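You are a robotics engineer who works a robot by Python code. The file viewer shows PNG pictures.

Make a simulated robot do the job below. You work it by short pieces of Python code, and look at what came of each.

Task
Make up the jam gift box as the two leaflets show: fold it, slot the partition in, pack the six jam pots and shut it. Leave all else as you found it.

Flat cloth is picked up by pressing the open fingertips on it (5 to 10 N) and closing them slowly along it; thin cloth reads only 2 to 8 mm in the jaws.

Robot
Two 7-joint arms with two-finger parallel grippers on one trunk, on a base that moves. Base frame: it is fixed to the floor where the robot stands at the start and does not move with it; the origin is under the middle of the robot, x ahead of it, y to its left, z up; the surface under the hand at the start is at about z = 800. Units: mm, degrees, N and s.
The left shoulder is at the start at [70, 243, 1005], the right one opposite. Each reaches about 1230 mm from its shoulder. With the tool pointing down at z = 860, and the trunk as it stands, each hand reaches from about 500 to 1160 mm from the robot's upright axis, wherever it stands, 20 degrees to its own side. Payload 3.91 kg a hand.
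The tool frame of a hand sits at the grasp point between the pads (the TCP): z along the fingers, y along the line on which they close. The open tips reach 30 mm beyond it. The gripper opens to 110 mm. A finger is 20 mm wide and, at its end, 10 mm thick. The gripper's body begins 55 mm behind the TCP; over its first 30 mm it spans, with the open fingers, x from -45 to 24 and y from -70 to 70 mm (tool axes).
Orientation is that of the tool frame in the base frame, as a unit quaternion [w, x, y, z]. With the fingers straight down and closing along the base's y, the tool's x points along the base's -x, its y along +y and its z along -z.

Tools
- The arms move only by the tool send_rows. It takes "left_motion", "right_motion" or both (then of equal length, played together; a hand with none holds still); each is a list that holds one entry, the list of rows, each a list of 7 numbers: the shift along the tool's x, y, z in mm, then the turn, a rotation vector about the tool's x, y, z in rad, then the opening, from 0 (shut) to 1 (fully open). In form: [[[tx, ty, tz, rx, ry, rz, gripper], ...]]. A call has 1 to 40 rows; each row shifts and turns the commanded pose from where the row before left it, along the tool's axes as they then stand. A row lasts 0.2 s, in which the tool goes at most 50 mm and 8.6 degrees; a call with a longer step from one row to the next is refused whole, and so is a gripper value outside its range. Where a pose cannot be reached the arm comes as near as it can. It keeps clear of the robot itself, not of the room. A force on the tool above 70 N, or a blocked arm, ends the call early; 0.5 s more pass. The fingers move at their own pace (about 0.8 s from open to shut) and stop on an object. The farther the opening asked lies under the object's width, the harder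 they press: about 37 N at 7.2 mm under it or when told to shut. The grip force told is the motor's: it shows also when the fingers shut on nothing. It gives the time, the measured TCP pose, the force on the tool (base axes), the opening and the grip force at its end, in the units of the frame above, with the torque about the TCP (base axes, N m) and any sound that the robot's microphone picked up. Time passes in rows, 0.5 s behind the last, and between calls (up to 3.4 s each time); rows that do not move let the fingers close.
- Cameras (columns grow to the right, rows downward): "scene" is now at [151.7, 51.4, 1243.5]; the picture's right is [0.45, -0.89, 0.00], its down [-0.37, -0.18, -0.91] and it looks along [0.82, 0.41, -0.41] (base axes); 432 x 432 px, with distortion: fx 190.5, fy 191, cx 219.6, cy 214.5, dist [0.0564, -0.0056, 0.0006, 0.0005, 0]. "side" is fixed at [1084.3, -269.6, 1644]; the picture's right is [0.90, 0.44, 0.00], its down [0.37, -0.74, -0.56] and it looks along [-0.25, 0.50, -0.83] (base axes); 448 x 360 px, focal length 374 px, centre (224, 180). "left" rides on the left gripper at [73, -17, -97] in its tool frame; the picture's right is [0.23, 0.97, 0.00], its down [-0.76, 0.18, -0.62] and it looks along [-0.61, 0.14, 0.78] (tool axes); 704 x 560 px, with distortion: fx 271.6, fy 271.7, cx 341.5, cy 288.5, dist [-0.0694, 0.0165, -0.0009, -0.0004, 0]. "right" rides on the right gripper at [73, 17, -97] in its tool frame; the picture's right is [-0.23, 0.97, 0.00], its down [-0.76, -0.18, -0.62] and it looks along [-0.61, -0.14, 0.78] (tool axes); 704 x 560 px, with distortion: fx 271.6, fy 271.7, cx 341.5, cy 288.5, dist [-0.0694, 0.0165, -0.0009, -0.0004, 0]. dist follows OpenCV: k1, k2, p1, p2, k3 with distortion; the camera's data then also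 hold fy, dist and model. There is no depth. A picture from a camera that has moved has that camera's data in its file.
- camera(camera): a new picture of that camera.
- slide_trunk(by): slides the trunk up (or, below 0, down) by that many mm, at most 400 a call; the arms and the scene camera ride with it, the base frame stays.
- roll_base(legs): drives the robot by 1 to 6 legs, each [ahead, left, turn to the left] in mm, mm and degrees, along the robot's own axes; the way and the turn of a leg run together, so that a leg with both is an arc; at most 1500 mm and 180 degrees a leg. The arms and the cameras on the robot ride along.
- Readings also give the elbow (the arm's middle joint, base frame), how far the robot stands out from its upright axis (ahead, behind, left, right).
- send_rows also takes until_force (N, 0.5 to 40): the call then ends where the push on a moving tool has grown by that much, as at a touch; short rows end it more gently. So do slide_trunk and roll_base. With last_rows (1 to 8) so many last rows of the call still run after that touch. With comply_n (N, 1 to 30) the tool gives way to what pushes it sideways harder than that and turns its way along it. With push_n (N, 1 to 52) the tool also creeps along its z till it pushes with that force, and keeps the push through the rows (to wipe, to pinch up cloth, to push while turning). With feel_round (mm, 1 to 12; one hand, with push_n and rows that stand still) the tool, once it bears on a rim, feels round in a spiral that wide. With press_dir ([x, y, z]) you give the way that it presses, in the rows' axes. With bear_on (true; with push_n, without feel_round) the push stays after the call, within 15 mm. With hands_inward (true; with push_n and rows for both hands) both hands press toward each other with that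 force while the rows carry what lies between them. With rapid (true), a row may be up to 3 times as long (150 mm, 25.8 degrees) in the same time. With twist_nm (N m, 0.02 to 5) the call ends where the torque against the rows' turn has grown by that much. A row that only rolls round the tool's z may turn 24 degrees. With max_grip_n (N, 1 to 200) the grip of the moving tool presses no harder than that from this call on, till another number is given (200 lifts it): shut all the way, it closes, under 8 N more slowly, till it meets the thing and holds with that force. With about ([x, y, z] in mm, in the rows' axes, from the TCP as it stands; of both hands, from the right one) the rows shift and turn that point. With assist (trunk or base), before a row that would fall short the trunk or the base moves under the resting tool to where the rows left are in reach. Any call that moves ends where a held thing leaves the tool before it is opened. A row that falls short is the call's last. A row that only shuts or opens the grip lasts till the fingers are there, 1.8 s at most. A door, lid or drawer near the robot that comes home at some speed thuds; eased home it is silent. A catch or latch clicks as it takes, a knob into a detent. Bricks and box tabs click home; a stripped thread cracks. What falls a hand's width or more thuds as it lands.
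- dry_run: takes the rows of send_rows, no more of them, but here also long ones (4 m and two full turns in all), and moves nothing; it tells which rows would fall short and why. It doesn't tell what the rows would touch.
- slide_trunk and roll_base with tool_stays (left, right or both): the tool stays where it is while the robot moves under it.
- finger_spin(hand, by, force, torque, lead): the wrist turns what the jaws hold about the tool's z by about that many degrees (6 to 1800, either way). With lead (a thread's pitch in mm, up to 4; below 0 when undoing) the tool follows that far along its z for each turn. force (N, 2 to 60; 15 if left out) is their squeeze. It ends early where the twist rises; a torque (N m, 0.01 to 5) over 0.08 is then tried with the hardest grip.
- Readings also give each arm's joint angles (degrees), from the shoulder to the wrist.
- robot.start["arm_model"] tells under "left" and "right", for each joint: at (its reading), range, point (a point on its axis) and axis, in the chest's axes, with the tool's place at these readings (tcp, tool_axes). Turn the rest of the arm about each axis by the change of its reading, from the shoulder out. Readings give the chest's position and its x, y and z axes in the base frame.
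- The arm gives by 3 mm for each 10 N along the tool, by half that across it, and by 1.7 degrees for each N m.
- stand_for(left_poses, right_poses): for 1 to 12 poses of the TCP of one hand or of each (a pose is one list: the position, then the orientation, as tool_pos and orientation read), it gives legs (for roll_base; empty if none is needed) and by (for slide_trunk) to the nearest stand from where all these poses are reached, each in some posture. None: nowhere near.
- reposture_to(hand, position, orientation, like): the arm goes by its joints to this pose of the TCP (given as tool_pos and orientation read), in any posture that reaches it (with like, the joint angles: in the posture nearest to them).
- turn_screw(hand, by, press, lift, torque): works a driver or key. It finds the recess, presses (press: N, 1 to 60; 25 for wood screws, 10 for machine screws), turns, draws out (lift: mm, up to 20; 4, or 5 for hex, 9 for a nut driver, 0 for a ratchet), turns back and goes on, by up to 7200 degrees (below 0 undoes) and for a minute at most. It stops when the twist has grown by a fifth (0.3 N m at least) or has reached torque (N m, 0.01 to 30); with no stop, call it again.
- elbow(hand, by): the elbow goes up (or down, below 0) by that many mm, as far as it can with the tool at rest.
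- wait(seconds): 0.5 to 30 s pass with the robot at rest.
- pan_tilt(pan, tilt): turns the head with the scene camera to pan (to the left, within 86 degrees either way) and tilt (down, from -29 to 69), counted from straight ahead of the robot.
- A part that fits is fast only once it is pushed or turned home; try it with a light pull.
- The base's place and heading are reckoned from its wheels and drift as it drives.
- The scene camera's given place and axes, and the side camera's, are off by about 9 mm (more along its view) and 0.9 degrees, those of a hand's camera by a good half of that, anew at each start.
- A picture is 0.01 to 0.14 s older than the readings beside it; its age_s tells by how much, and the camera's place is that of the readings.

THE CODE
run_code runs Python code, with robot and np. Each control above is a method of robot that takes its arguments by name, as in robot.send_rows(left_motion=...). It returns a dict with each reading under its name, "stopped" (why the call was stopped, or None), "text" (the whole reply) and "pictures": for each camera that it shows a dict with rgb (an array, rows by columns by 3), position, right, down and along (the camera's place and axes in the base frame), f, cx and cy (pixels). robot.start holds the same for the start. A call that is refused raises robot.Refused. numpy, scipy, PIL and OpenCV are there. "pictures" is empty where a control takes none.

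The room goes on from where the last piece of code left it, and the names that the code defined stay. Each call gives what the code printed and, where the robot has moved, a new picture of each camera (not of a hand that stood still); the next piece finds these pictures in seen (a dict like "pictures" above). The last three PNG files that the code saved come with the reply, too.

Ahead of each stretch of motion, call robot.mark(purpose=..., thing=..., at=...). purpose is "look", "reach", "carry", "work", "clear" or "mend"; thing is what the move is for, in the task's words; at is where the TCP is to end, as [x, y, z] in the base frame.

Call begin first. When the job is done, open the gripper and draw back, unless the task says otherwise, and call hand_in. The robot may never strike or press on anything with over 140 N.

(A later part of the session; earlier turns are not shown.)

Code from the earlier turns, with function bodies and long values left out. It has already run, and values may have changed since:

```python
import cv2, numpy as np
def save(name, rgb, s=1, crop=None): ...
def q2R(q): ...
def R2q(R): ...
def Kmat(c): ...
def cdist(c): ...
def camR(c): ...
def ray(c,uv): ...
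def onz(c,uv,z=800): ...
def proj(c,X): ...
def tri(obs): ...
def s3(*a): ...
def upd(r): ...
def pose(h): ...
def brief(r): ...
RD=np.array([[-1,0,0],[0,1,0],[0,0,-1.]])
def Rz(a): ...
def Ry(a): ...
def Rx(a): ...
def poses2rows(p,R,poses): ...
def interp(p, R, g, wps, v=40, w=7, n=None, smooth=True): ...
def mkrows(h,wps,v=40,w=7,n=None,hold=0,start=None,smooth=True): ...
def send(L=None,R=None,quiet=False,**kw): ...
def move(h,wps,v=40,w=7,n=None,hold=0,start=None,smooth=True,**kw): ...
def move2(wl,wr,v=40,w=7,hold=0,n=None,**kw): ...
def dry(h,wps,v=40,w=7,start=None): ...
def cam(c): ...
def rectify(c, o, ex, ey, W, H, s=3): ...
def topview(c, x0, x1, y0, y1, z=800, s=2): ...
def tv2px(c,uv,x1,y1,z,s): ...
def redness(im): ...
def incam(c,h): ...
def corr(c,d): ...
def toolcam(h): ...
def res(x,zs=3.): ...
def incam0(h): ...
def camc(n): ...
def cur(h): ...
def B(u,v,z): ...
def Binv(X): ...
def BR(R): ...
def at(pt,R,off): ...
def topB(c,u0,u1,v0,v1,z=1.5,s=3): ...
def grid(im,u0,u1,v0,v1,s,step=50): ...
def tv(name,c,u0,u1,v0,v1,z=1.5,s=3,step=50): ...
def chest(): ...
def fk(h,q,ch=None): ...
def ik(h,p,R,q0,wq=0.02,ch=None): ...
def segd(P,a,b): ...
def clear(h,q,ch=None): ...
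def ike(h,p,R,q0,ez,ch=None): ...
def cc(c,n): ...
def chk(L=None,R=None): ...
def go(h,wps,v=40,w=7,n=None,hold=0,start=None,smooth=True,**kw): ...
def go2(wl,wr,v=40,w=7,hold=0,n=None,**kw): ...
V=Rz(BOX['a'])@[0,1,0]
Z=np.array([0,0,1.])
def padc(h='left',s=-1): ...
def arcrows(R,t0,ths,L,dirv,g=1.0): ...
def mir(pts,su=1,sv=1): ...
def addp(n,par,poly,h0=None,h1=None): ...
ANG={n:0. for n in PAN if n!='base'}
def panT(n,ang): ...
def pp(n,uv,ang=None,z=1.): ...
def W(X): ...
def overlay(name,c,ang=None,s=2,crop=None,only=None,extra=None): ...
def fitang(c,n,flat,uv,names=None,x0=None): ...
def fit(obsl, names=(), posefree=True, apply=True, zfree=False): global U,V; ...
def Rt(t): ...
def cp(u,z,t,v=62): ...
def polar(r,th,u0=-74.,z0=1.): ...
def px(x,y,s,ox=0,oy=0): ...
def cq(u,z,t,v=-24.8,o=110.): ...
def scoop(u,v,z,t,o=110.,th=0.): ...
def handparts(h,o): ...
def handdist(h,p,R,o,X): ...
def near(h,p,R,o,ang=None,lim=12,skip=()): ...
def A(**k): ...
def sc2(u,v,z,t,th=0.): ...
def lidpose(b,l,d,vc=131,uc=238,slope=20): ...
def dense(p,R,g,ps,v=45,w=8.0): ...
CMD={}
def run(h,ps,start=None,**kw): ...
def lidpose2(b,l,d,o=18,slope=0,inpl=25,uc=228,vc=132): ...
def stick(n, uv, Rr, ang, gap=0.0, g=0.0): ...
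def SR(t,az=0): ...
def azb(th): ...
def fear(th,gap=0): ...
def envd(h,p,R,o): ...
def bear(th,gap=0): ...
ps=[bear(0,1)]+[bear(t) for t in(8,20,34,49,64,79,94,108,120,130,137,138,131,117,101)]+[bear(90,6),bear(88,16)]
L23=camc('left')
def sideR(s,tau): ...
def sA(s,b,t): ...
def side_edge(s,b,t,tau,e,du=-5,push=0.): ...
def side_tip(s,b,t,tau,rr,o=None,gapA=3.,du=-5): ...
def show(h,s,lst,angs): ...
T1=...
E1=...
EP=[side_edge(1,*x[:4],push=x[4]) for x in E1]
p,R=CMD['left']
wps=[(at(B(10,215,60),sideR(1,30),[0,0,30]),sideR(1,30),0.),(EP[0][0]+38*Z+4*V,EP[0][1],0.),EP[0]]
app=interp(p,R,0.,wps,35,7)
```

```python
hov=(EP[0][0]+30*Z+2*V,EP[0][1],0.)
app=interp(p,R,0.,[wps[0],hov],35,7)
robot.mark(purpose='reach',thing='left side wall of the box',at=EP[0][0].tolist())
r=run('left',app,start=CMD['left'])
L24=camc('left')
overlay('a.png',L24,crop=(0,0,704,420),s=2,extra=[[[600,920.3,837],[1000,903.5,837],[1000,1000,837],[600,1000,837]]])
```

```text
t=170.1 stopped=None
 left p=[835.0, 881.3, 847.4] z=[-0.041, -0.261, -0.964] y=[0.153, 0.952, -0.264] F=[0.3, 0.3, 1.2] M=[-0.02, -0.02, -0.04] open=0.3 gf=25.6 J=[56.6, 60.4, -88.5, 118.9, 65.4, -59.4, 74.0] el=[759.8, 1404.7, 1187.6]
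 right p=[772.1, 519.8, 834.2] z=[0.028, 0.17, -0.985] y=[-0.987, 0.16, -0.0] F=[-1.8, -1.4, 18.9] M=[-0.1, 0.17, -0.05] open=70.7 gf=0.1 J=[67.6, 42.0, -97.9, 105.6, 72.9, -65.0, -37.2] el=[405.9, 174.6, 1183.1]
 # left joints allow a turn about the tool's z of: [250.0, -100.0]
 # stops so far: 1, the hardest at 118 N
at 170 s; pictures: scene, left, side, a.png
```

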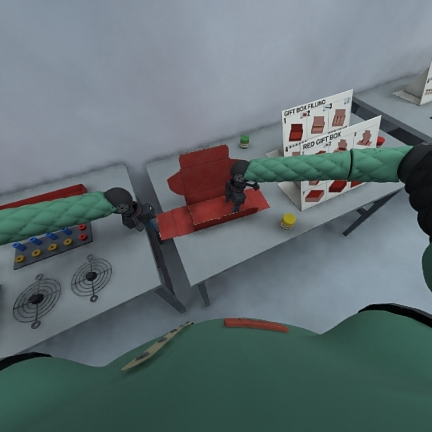

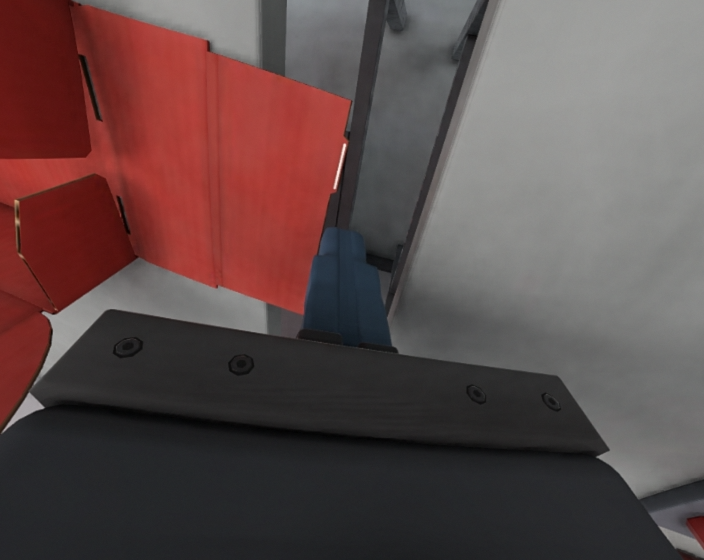

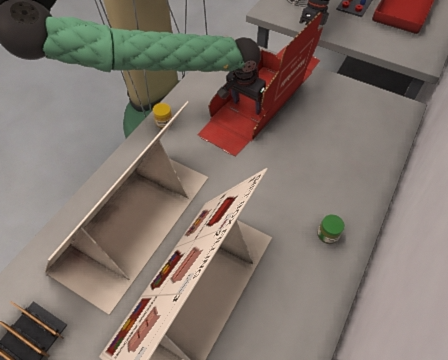

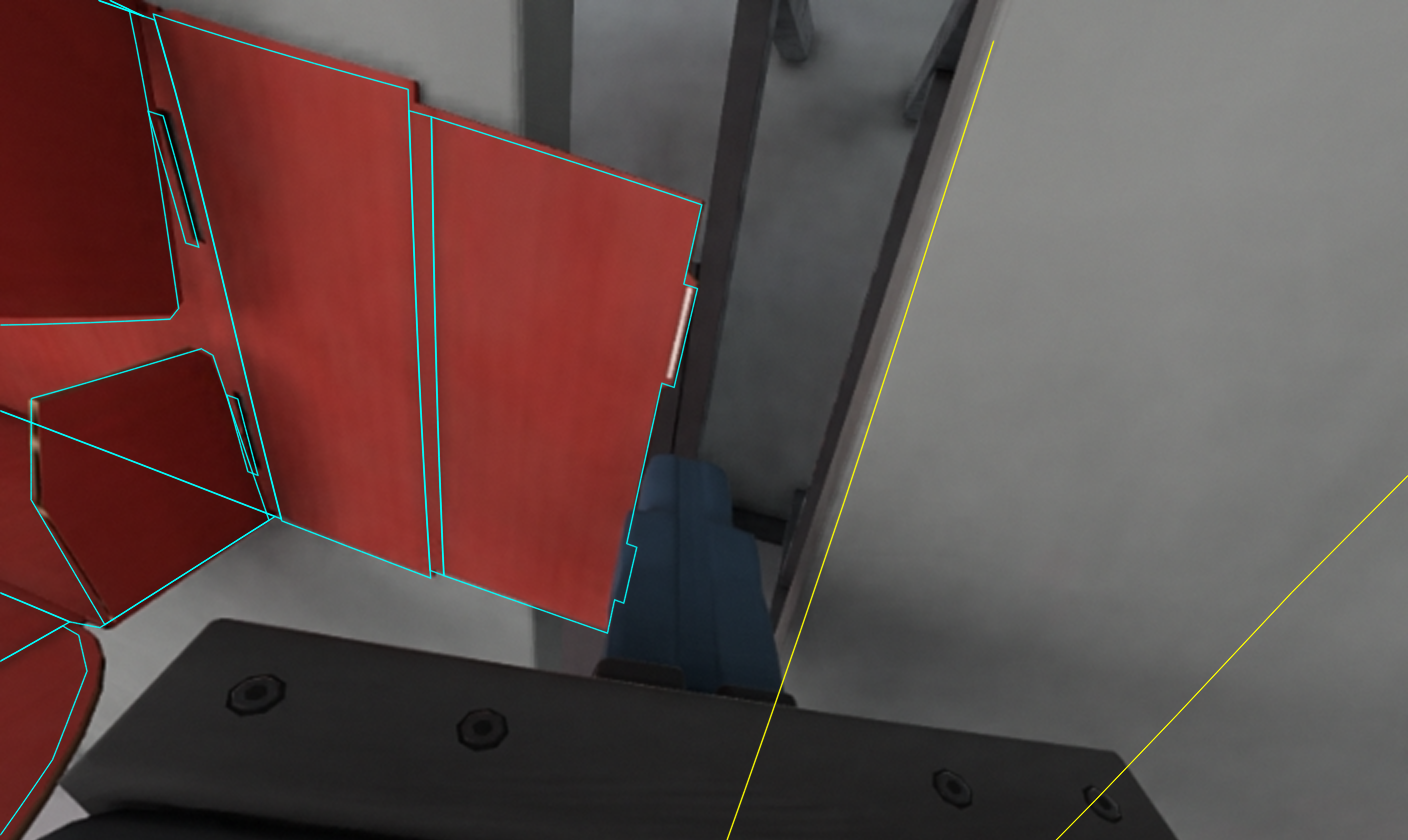

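```python
p,R=pose('right')
r=send(R=[[0,0,0,0,0,0,0.64]]*3,push_n=28,press_dir=(R.T@[0,0,-1]).tolist(),bear_on=True,quiet=True); print(r['right_ft_force'])
e0=side_edge(1,0,0,15,11,push=-4)
ps=[(e0[0]+21*Z+2*V,e0[1],0.),(e0[0]+8*Z+V,e0[1],0.),e0]+EP[1:]
robot.mark(purpose='work',thing='left side wall of the box',at=ps[-1][0].tolist())
r=run('left',ps,start=CMD['left'])
L25=camc('left')
overlay('a.png',L25,sA(1,24,13),crop=(0,0,704,420),s=2)
```

```text
[-4.3, -0.5, 27.7]
t=173.4 stopped=None
 left p=[828.7, 839.4, 882.6] z=[-0.114, -0.702, -0.703] y=[0.112, 0.694, -0.711] F=[-0.7, 1.6, -1.0] M=[0.04, 0.01, -0.03] open=0.3 gf=25.6 J=[50.4, 63.8, -82.9, 118.0, 86.3, -32.4, 53.8] el=[729.5, 1434.0, 1182.3]
 right p=[772.2, 519.7, 834.1] z=[0.028, 0.173, -0.985] y=[-0.987, 0.16, -0.0] F=[-5.5, -1.3, 29.0] M=[-0.13, 0.2, 0.0] open=70.7 gf=0.0 J=[67.6, 42.0, -97.8, 105.4, 73.0, -65.0, -37.4] el=[404.8, 175.2, 1182.1]
 # left joints allow a turn about the tool's z of: [220.0, -120.0]
 # stops so far: 1, the hardest at 118 N
at 173 s; pictures: scene, left, side, a.png
```

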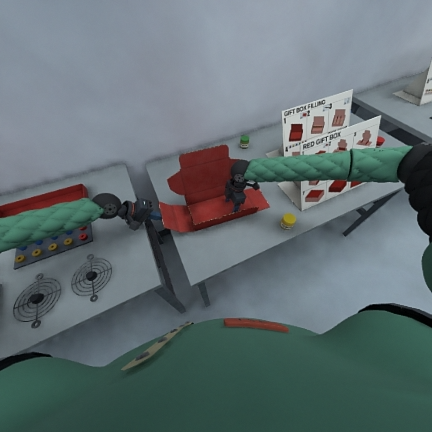

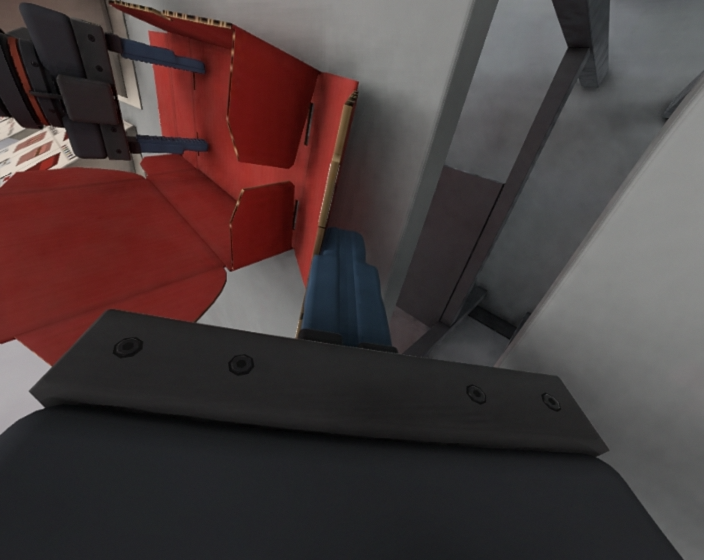

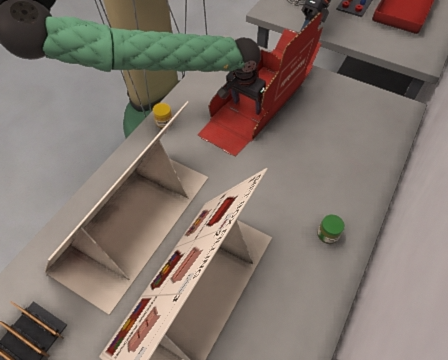

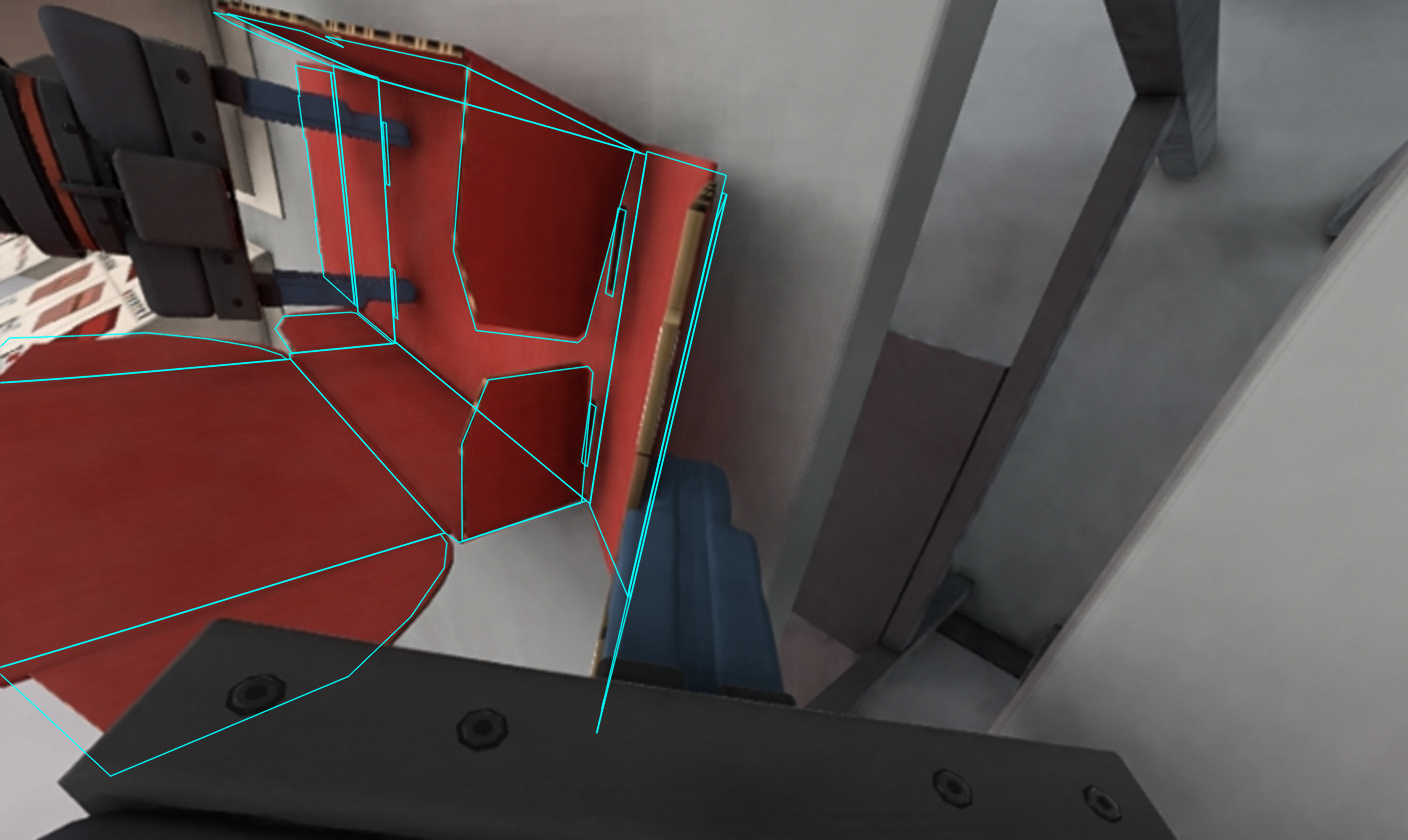

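```python
ps=[side_tip(1,*x) for x in [(32,11,40,45,0),(42,8,34,45,0),(52,7,30,45,0),(62,7,27,45,0),(71,7,25,45,0),(80,7,24,45,0),(87,8,24,45,0),(90,12,24,45,0),(90,17,24,45,0)]]
robot.mark(purpose='work',thing='left side wall of the box',at=ps[-1][0].tolist())
r=run('left',ps,start=CMD['left'])
L25=camc('left')
overlay('a.png',L25,sA(1,90,17),crop=(0,0,704,420),s=2)
```

```text
t=175.6 stopped=None
 left p=[808.3, 711.5, 940.6] z=[-0.067, -0.405, -0.912] y=[0.143, 0.901, -0.41] F=[-0.2, 2.1, -0.8] M=[0.03, 0.03, -0.03] open=0.3 gf=24.8 J=[62.6, 46.9, -85.1, 119.3, 67.9, -61.7, 85.2] el=[821.7, 1288.6, 1171.7]
 right p=[772.2, 519.7, 834.1] z=[0.028, 0.173, -0.985] y=[-0.987, 0.16, -0.0] F=[-4.3, 0.4, 28.9] M=[-0.11, 0.24, -0.01] open=70.7 gf=0.1 J=[67.7, 42.0, -97.8, 105.6, 73.0, -65.1, -37.2] el=[404.8, 175.2, 1182.1]
 # left joints allow a turn about the tool's z of: [280.0, -90.0]
 # stops so far: 1, the hardest at 118 N
at 176 s; pictures: scene, left, side, a.png
```

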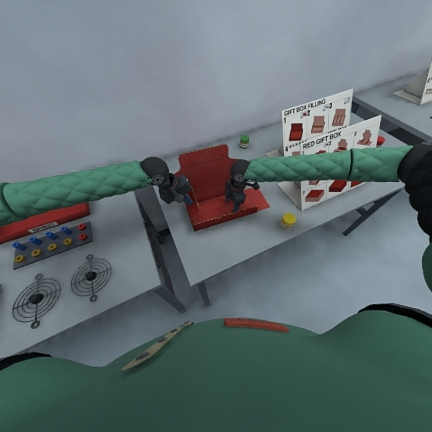

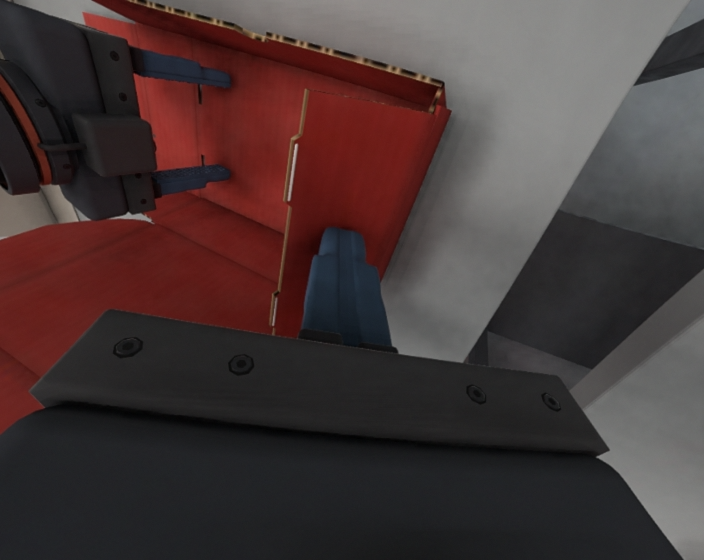

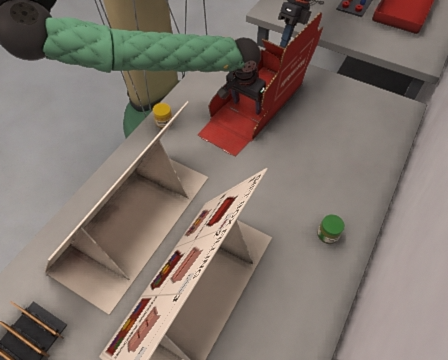

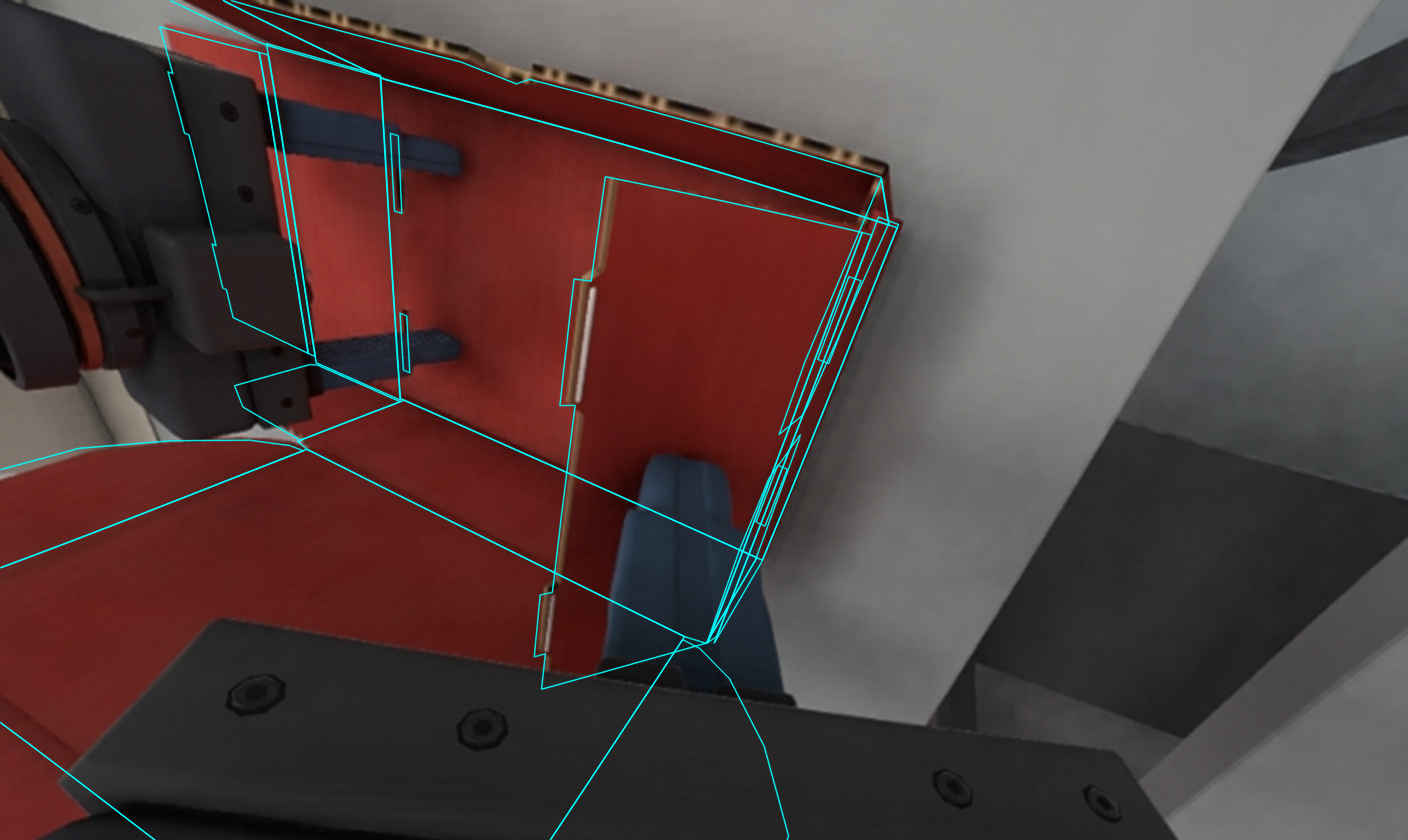

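```python
T2=[(90,21,24,45,10),(90,26,24,45,22),(90,31,24,45,36),(90,36,24,45,50),(90,40.5,23,45,58),(90,45,22,45,None,5),(90,50,18,45,None,3),(89,56,13,45,None,3),(89,62,8,45),(89,68,4,45),(89,73,1,45)]
ps=[side_tip(1,*x) for x in T2]
show('left',1,ps,[sA(1,*x[:2]) for x in T2])
robot.mark(purpose='work',thing='inner panel of the left side wall',at=ps[-1][0].tolist())
r=run('left',ps,start=CMD['left'])
L26=camc('left')
overlay('a.png',L26,sA(1,89,73),crop=(100,0,600,420),s=2.5,only=['outL','topL','inL','front','base'])
save('b.png',L26['rgb'],4,(220,60,520,340))
```

```text
[ 91. 106.] A [100. 102.] 10.0 [('inL', 'tip-', 0.4)] (('body', 163), ('body', 439))
[ 84. 101.] A [104.  92.] 22.0 [('inL', 'tip-', 0.2)] (('body', 158), ('body', 438))
[78. 95.] A [111.  81.] 36.0 [('inL', 'tip-', 0.9)] (('body', 152), ('body', 439))
[73. 89.] A [118.  69.] 50.0 [('outL', 'tip+', 2.2), ('topL', 'tip+', 2.6), ('inL', 'tip-', 1.2)] (('body', 146), ('body', 440))
[69. 82.] A [123.  60.] 58.0 [('inL', 'tip-', 1.1)] (('body', 142), ('body', 439))
[67. 75.] A [122.  53.] 58.9 [('inL', 'tip-', 1.1)] (('body', 141), ('body', 437))
[67. 67.] A [120.  50.] 55.5 [('inL', 'tip-', 1.2)] (('body', 145), ('body', 429))
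[70. 58.] A [120.  47.] 51.2 [('inL', 'tip-', 1.3)] (('body', 150), ('body', 422))
[74. 49.] A [120.  43.] 46.7 [('inL', 'tip-', 1.3)] (('body', 154), ('body', 416))
[79. 41.] A [120.  38.] 40.9 [('inL', 'tip-', 1.4)] (('body', 156), ('body', 413))
[85. 36.] A [120.  35.] 35.1 [('inL', 'tip-', 1.4)] (('body', 157), ('body', 411))
t=178.2 stopped=None
 left p=[807.6, 703.2, 869.9] z=[0.002, -0.022, -1.0] y=[0.161, 0.987, -0.022] F=[0.6, 0.9, 2.8] M=[-0.01, 0.03, 0.0] open=35.3 gf=1.4 J=[65.5, 37.1, -93.3, 111.6, 64.2, -79.5, 90.4] el=[848.1, 1199.4, 1161.1]
 right p=[772.3, 519.6, 834.2] z=[0.028, 0.173, -0.985] y=[-0.987, 0.16, -0.0] F=[-5.0, 1.2, 29.2] M=[-0.05, 0.21, 0.0] open=70.7 gf=0.0 J=[67.6, 42.0, -97.7, 105.6, 73.0, -65.0, -37.2] el=[406.0, 173.7, 1186.4]
 # left joints allow a turn about the tool's z of: [270.0, -110.0]
 # stops so far: 1, the hardest at 118 N
at 178 s; pictures: scene, left, side, a.png, b.png
```

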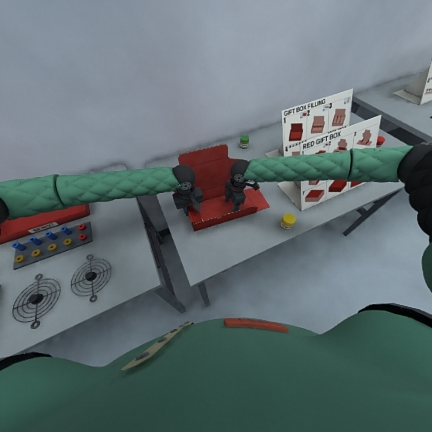

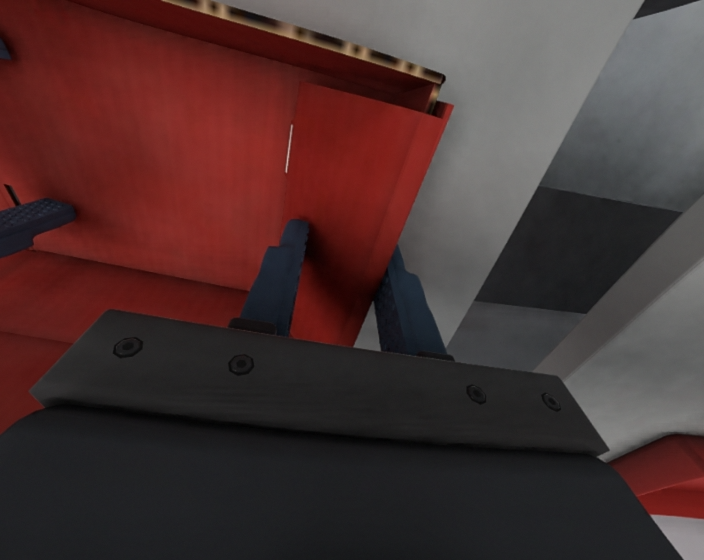

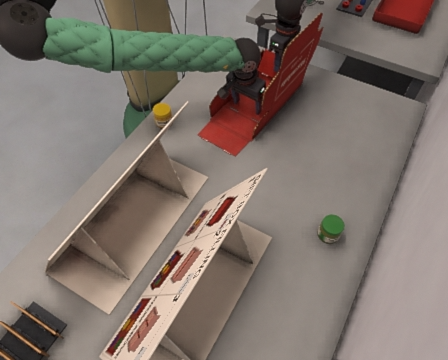

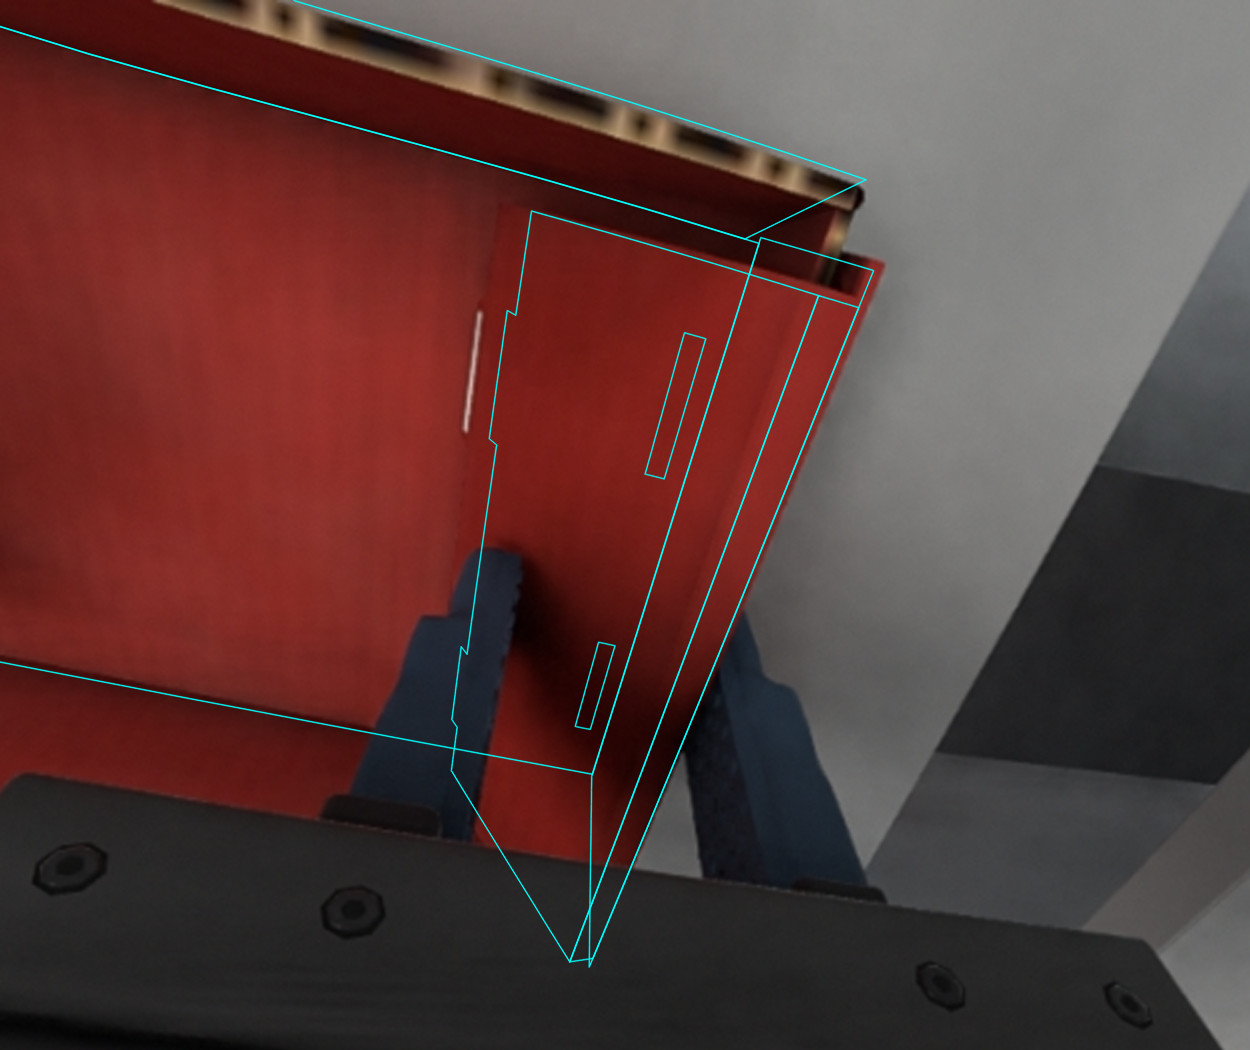

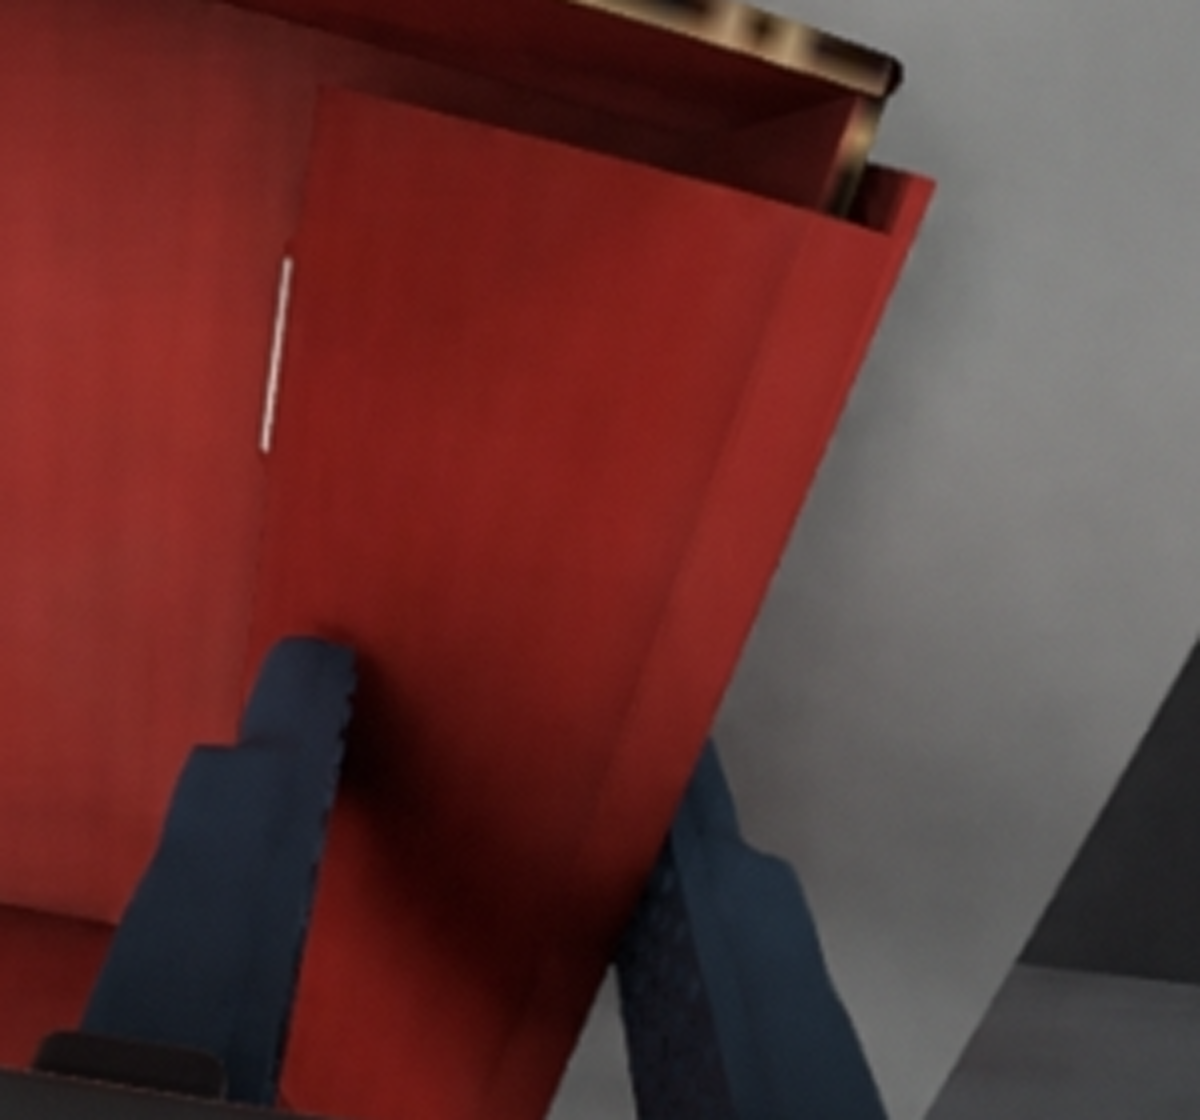

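```python
R0=BR(RD)
ps=[side_tip(1,89,78,0,45),side_tip(1,89,82.5,0,46,None,2),(B(-5,111.5,55),R0,15/110),(B(-5,112.8,53),R0,9.5/110),(B(-5,113.2,52),R0,0.)]+[(B(-5,113.2,52),R0,0.)]*3
r=run('left',ps,start=CMD['left'],max_grip_n=20)
L26=camc('left'); C26=camc('right')
overlay('a.png',L26,sA(1,90,90),crop=(100,0,600,420),s=2.5,only=['outL','topL','inL','front','base'])
save('b.png',L26['rgb'],4,(220,20,520,340))
```

```text
t=179.8 stopped=None
 left p=[807.7, 709.1, 860.7] z=[0.002, -0.024, -1.0] y=[0.159, 0.987, -0.024] F=[1.5, -11.3, 10.8] M=[-0.54, 0.03, 0.0] open=20.9 gf=18.3 J=[64.7, 37.7, -93.5, 111.5, 63.4, -78.8, 89.9] el=[846.6, 1205.6, 1157.8]
 right p=[772.3, 519.4, 834.2] z=[0.031, 0.178, -0.983] y=[-0.987, 0.16, -0.002] F=[-4.5, 2.6, 28.7] M=[-0.03, 0.13, -0.02] open=70.7 gf=0.1 J=[67.6, 42.0, -97.7, 105.5, 73.2, -64.9, -37.4] el=[403.3, 172.7, 1185.5]
 # left_mean force: [0.61, -11.86, 10.94]
 # right_mean force: [-3.71, 3.15, 28.69]
 # left joints allow a turn about the tool's z of: [270.0, -110.0]
 # stops so far: 1, the hardest at 118 N
at 180 s; pictures: scene, left, side, a.png, b.png
```

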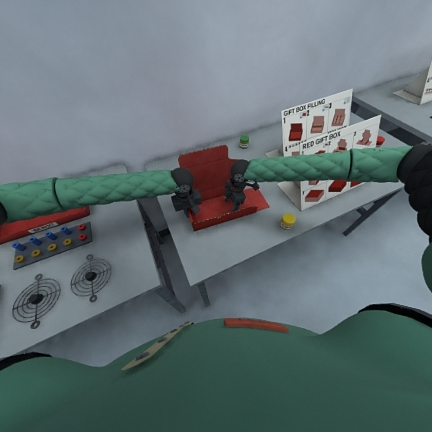

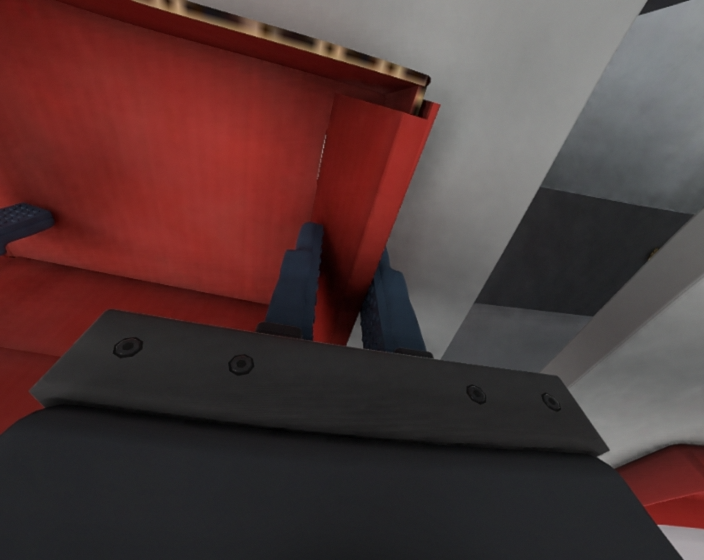

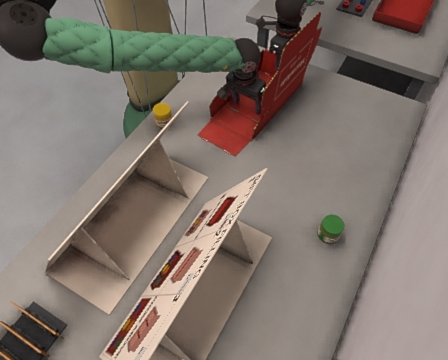

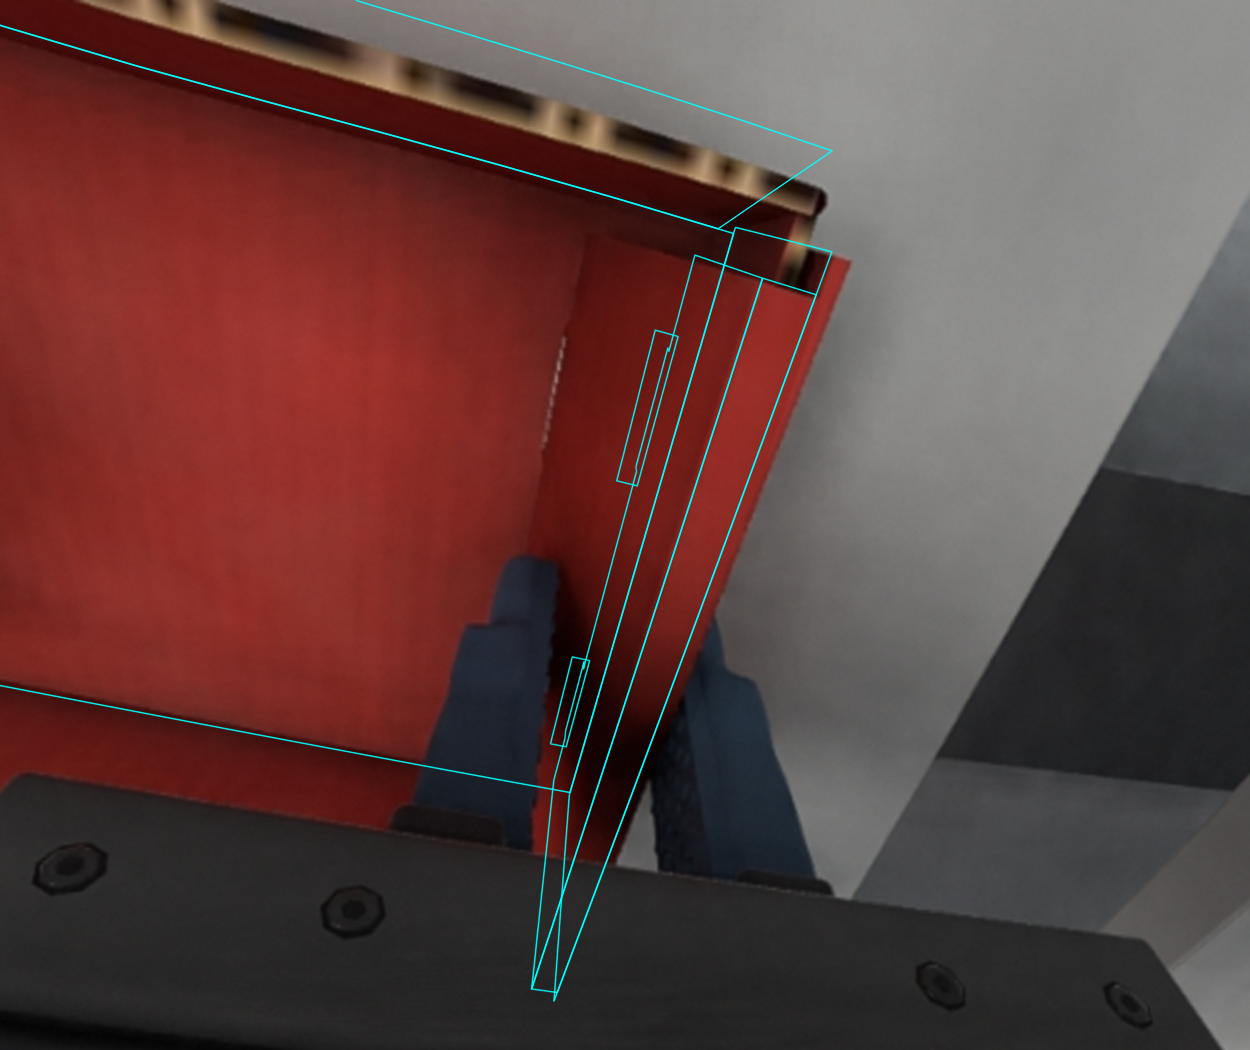

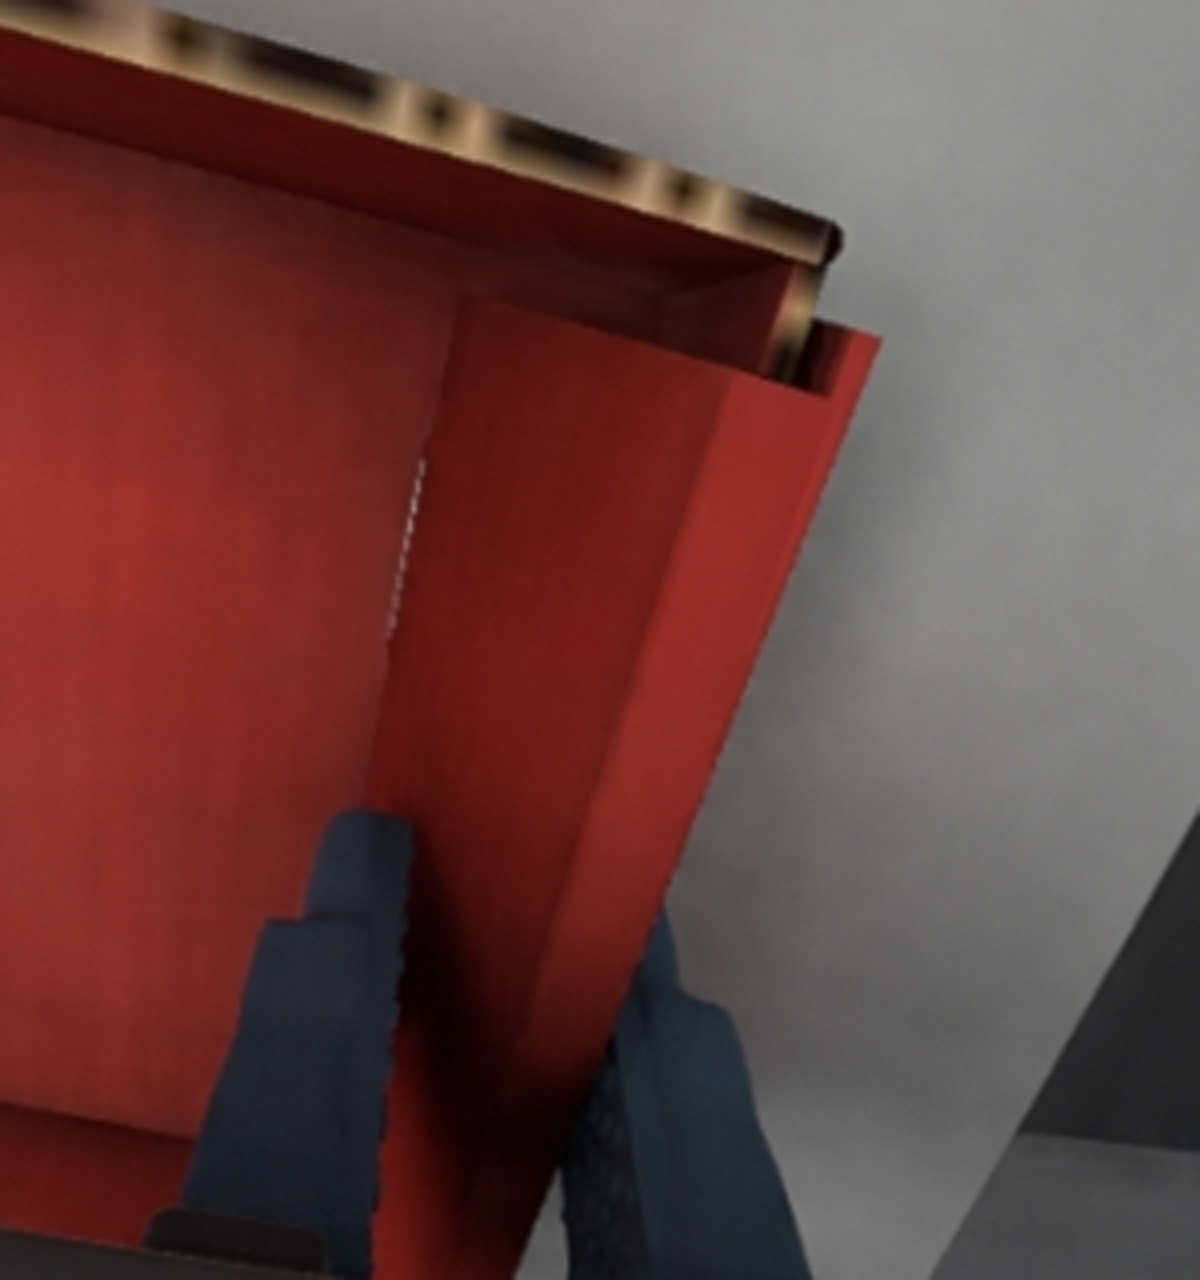

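```python
ps=[(B(-5,113.2,z),R0,0.) for z in(54,56,58,59.5,61,61,61)]
r=run('left',ps,start=CMD['left'],max_grip_n=28)
L26=camc('left'); C26=camc('right')
save('b.png',L26['rgb'],4,(220,20,520,340))
```

```text
t=181.7 stopped=None
 left p=[808.2, 712.8, 861.5] z=[0.005, -0.008, -1.0] y=[0.159, 0.987, -0.007] F=[1.5, 2.1, -3.0] M=[-0.12, -0.14, 0.0] open=9.6 gf=19.2 J=[65.7, 37.9, -94.3, 111.9, 63.9, -79.4, 90.4] el=[846.9, 1204.8, 1161.2]
 right p=[772.2, 519.8, 833.7] z=[0.028, 0.176, -0.984] y=[-0.987, 0.159, 0.0] F=[-4.4, 0.6, 28.8] M=[-0.14, 0.11, 0.03] open=71.1 gf=0.1 J=[67.7, 42.0, -97.7, 105.7, 73.1, -65.0, -37.3] el=[404.9, 172.6, 1182.2]
 # left_mean force: [0.4, -0.35, -1.82]
 # right_mean force: [-4.72, 1.33, 27.95]
 # left joints allow a turn about the tool's z of: [270.0, -110.0]
 # stops so far: 1, the hardest at 118 N
at 182 s; pictures: scene, left, side, b.png
```

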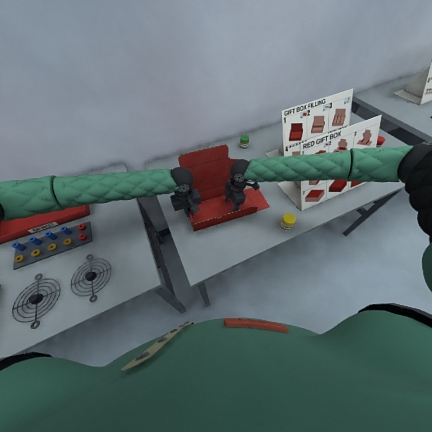

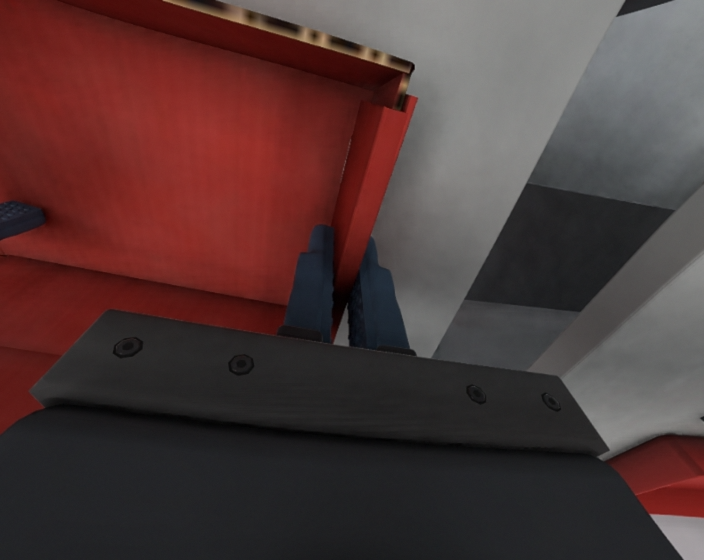

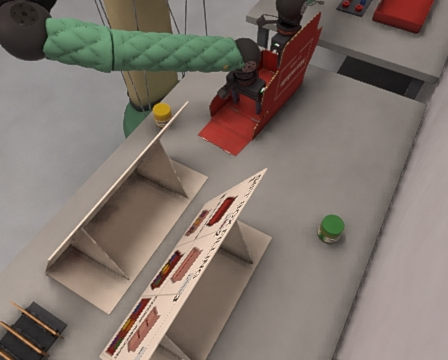

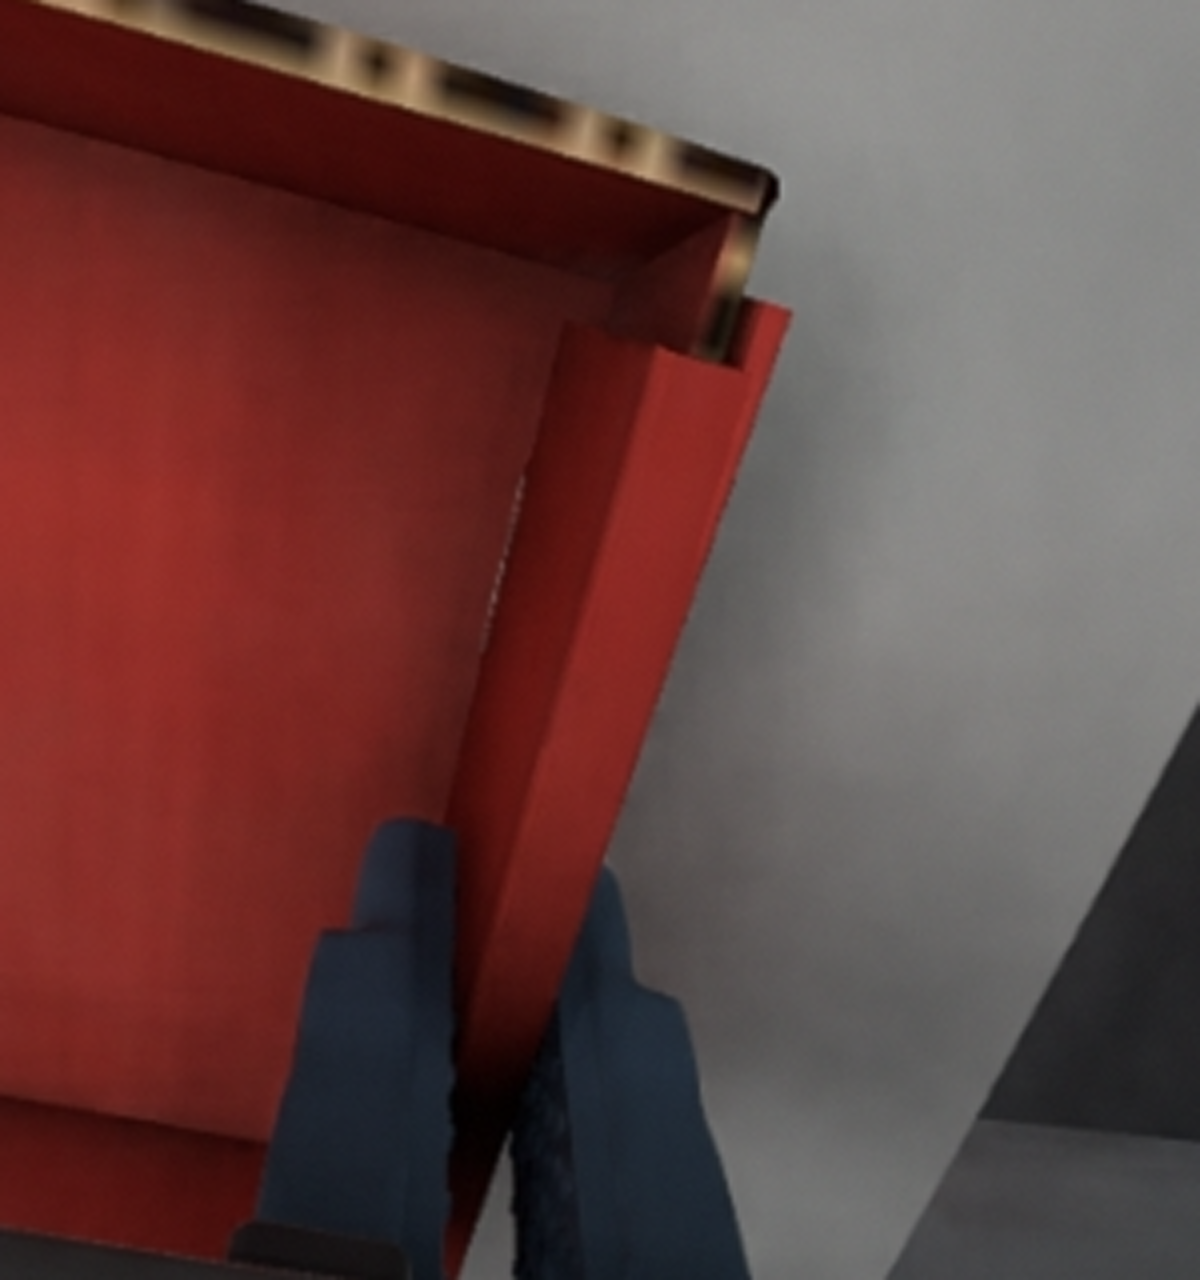

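```python
ps=[(B(-5,113.4,z),R0,0.) for z in(61,61,59,57,55,54,54,54)]
r=run('left',ps,start=CMD['left'],max_grip_n=200)
L26=camc('left'); C26=camc('right')
save('b.png',L26['rgb'],6,(280,50,460,260))
```

```text
t=183.3 stopped=None
 left p=[808.3, 712.9, 861.4] z=[0.004, 0.002, -1.0] y=[0.161, 0.987, 0.002] F=[-0.2, 6.3, 16.4] M=[0.27, 0.03, -0.04] open=8.4 gf=36.2 J=[65.7, 37.6, -94.4, 111.5, 64.1, -79.8, 90.2] el=[849.1, 1203.6, 1161.3]
 right p=[772.3, 519.8, 833.7] z=[0.028, 0.173, -0.985] y=[-0.987, 0.159, -0.0] F=[-3.9, 0.3, 28.3] M=[-0.11, 0.17, 0.03] open=71.1 gf=0.2 J=[67.6, 41.9, -97.7, 105.4, 73.2, -65.0, -37.5] el=[403.8, 176.3, 1184.4]
 # left_mean force: [-1.04, 6.37, 15.2]
 # right_mean force: [-3.1, 0.31, 28.39]
 # left joints allow a turn about the tool's z of: [270.0, -110.0]
 # stops so far: 1, the hardest at 118 N
at 183 s; pictures: scene, side, b.png
```

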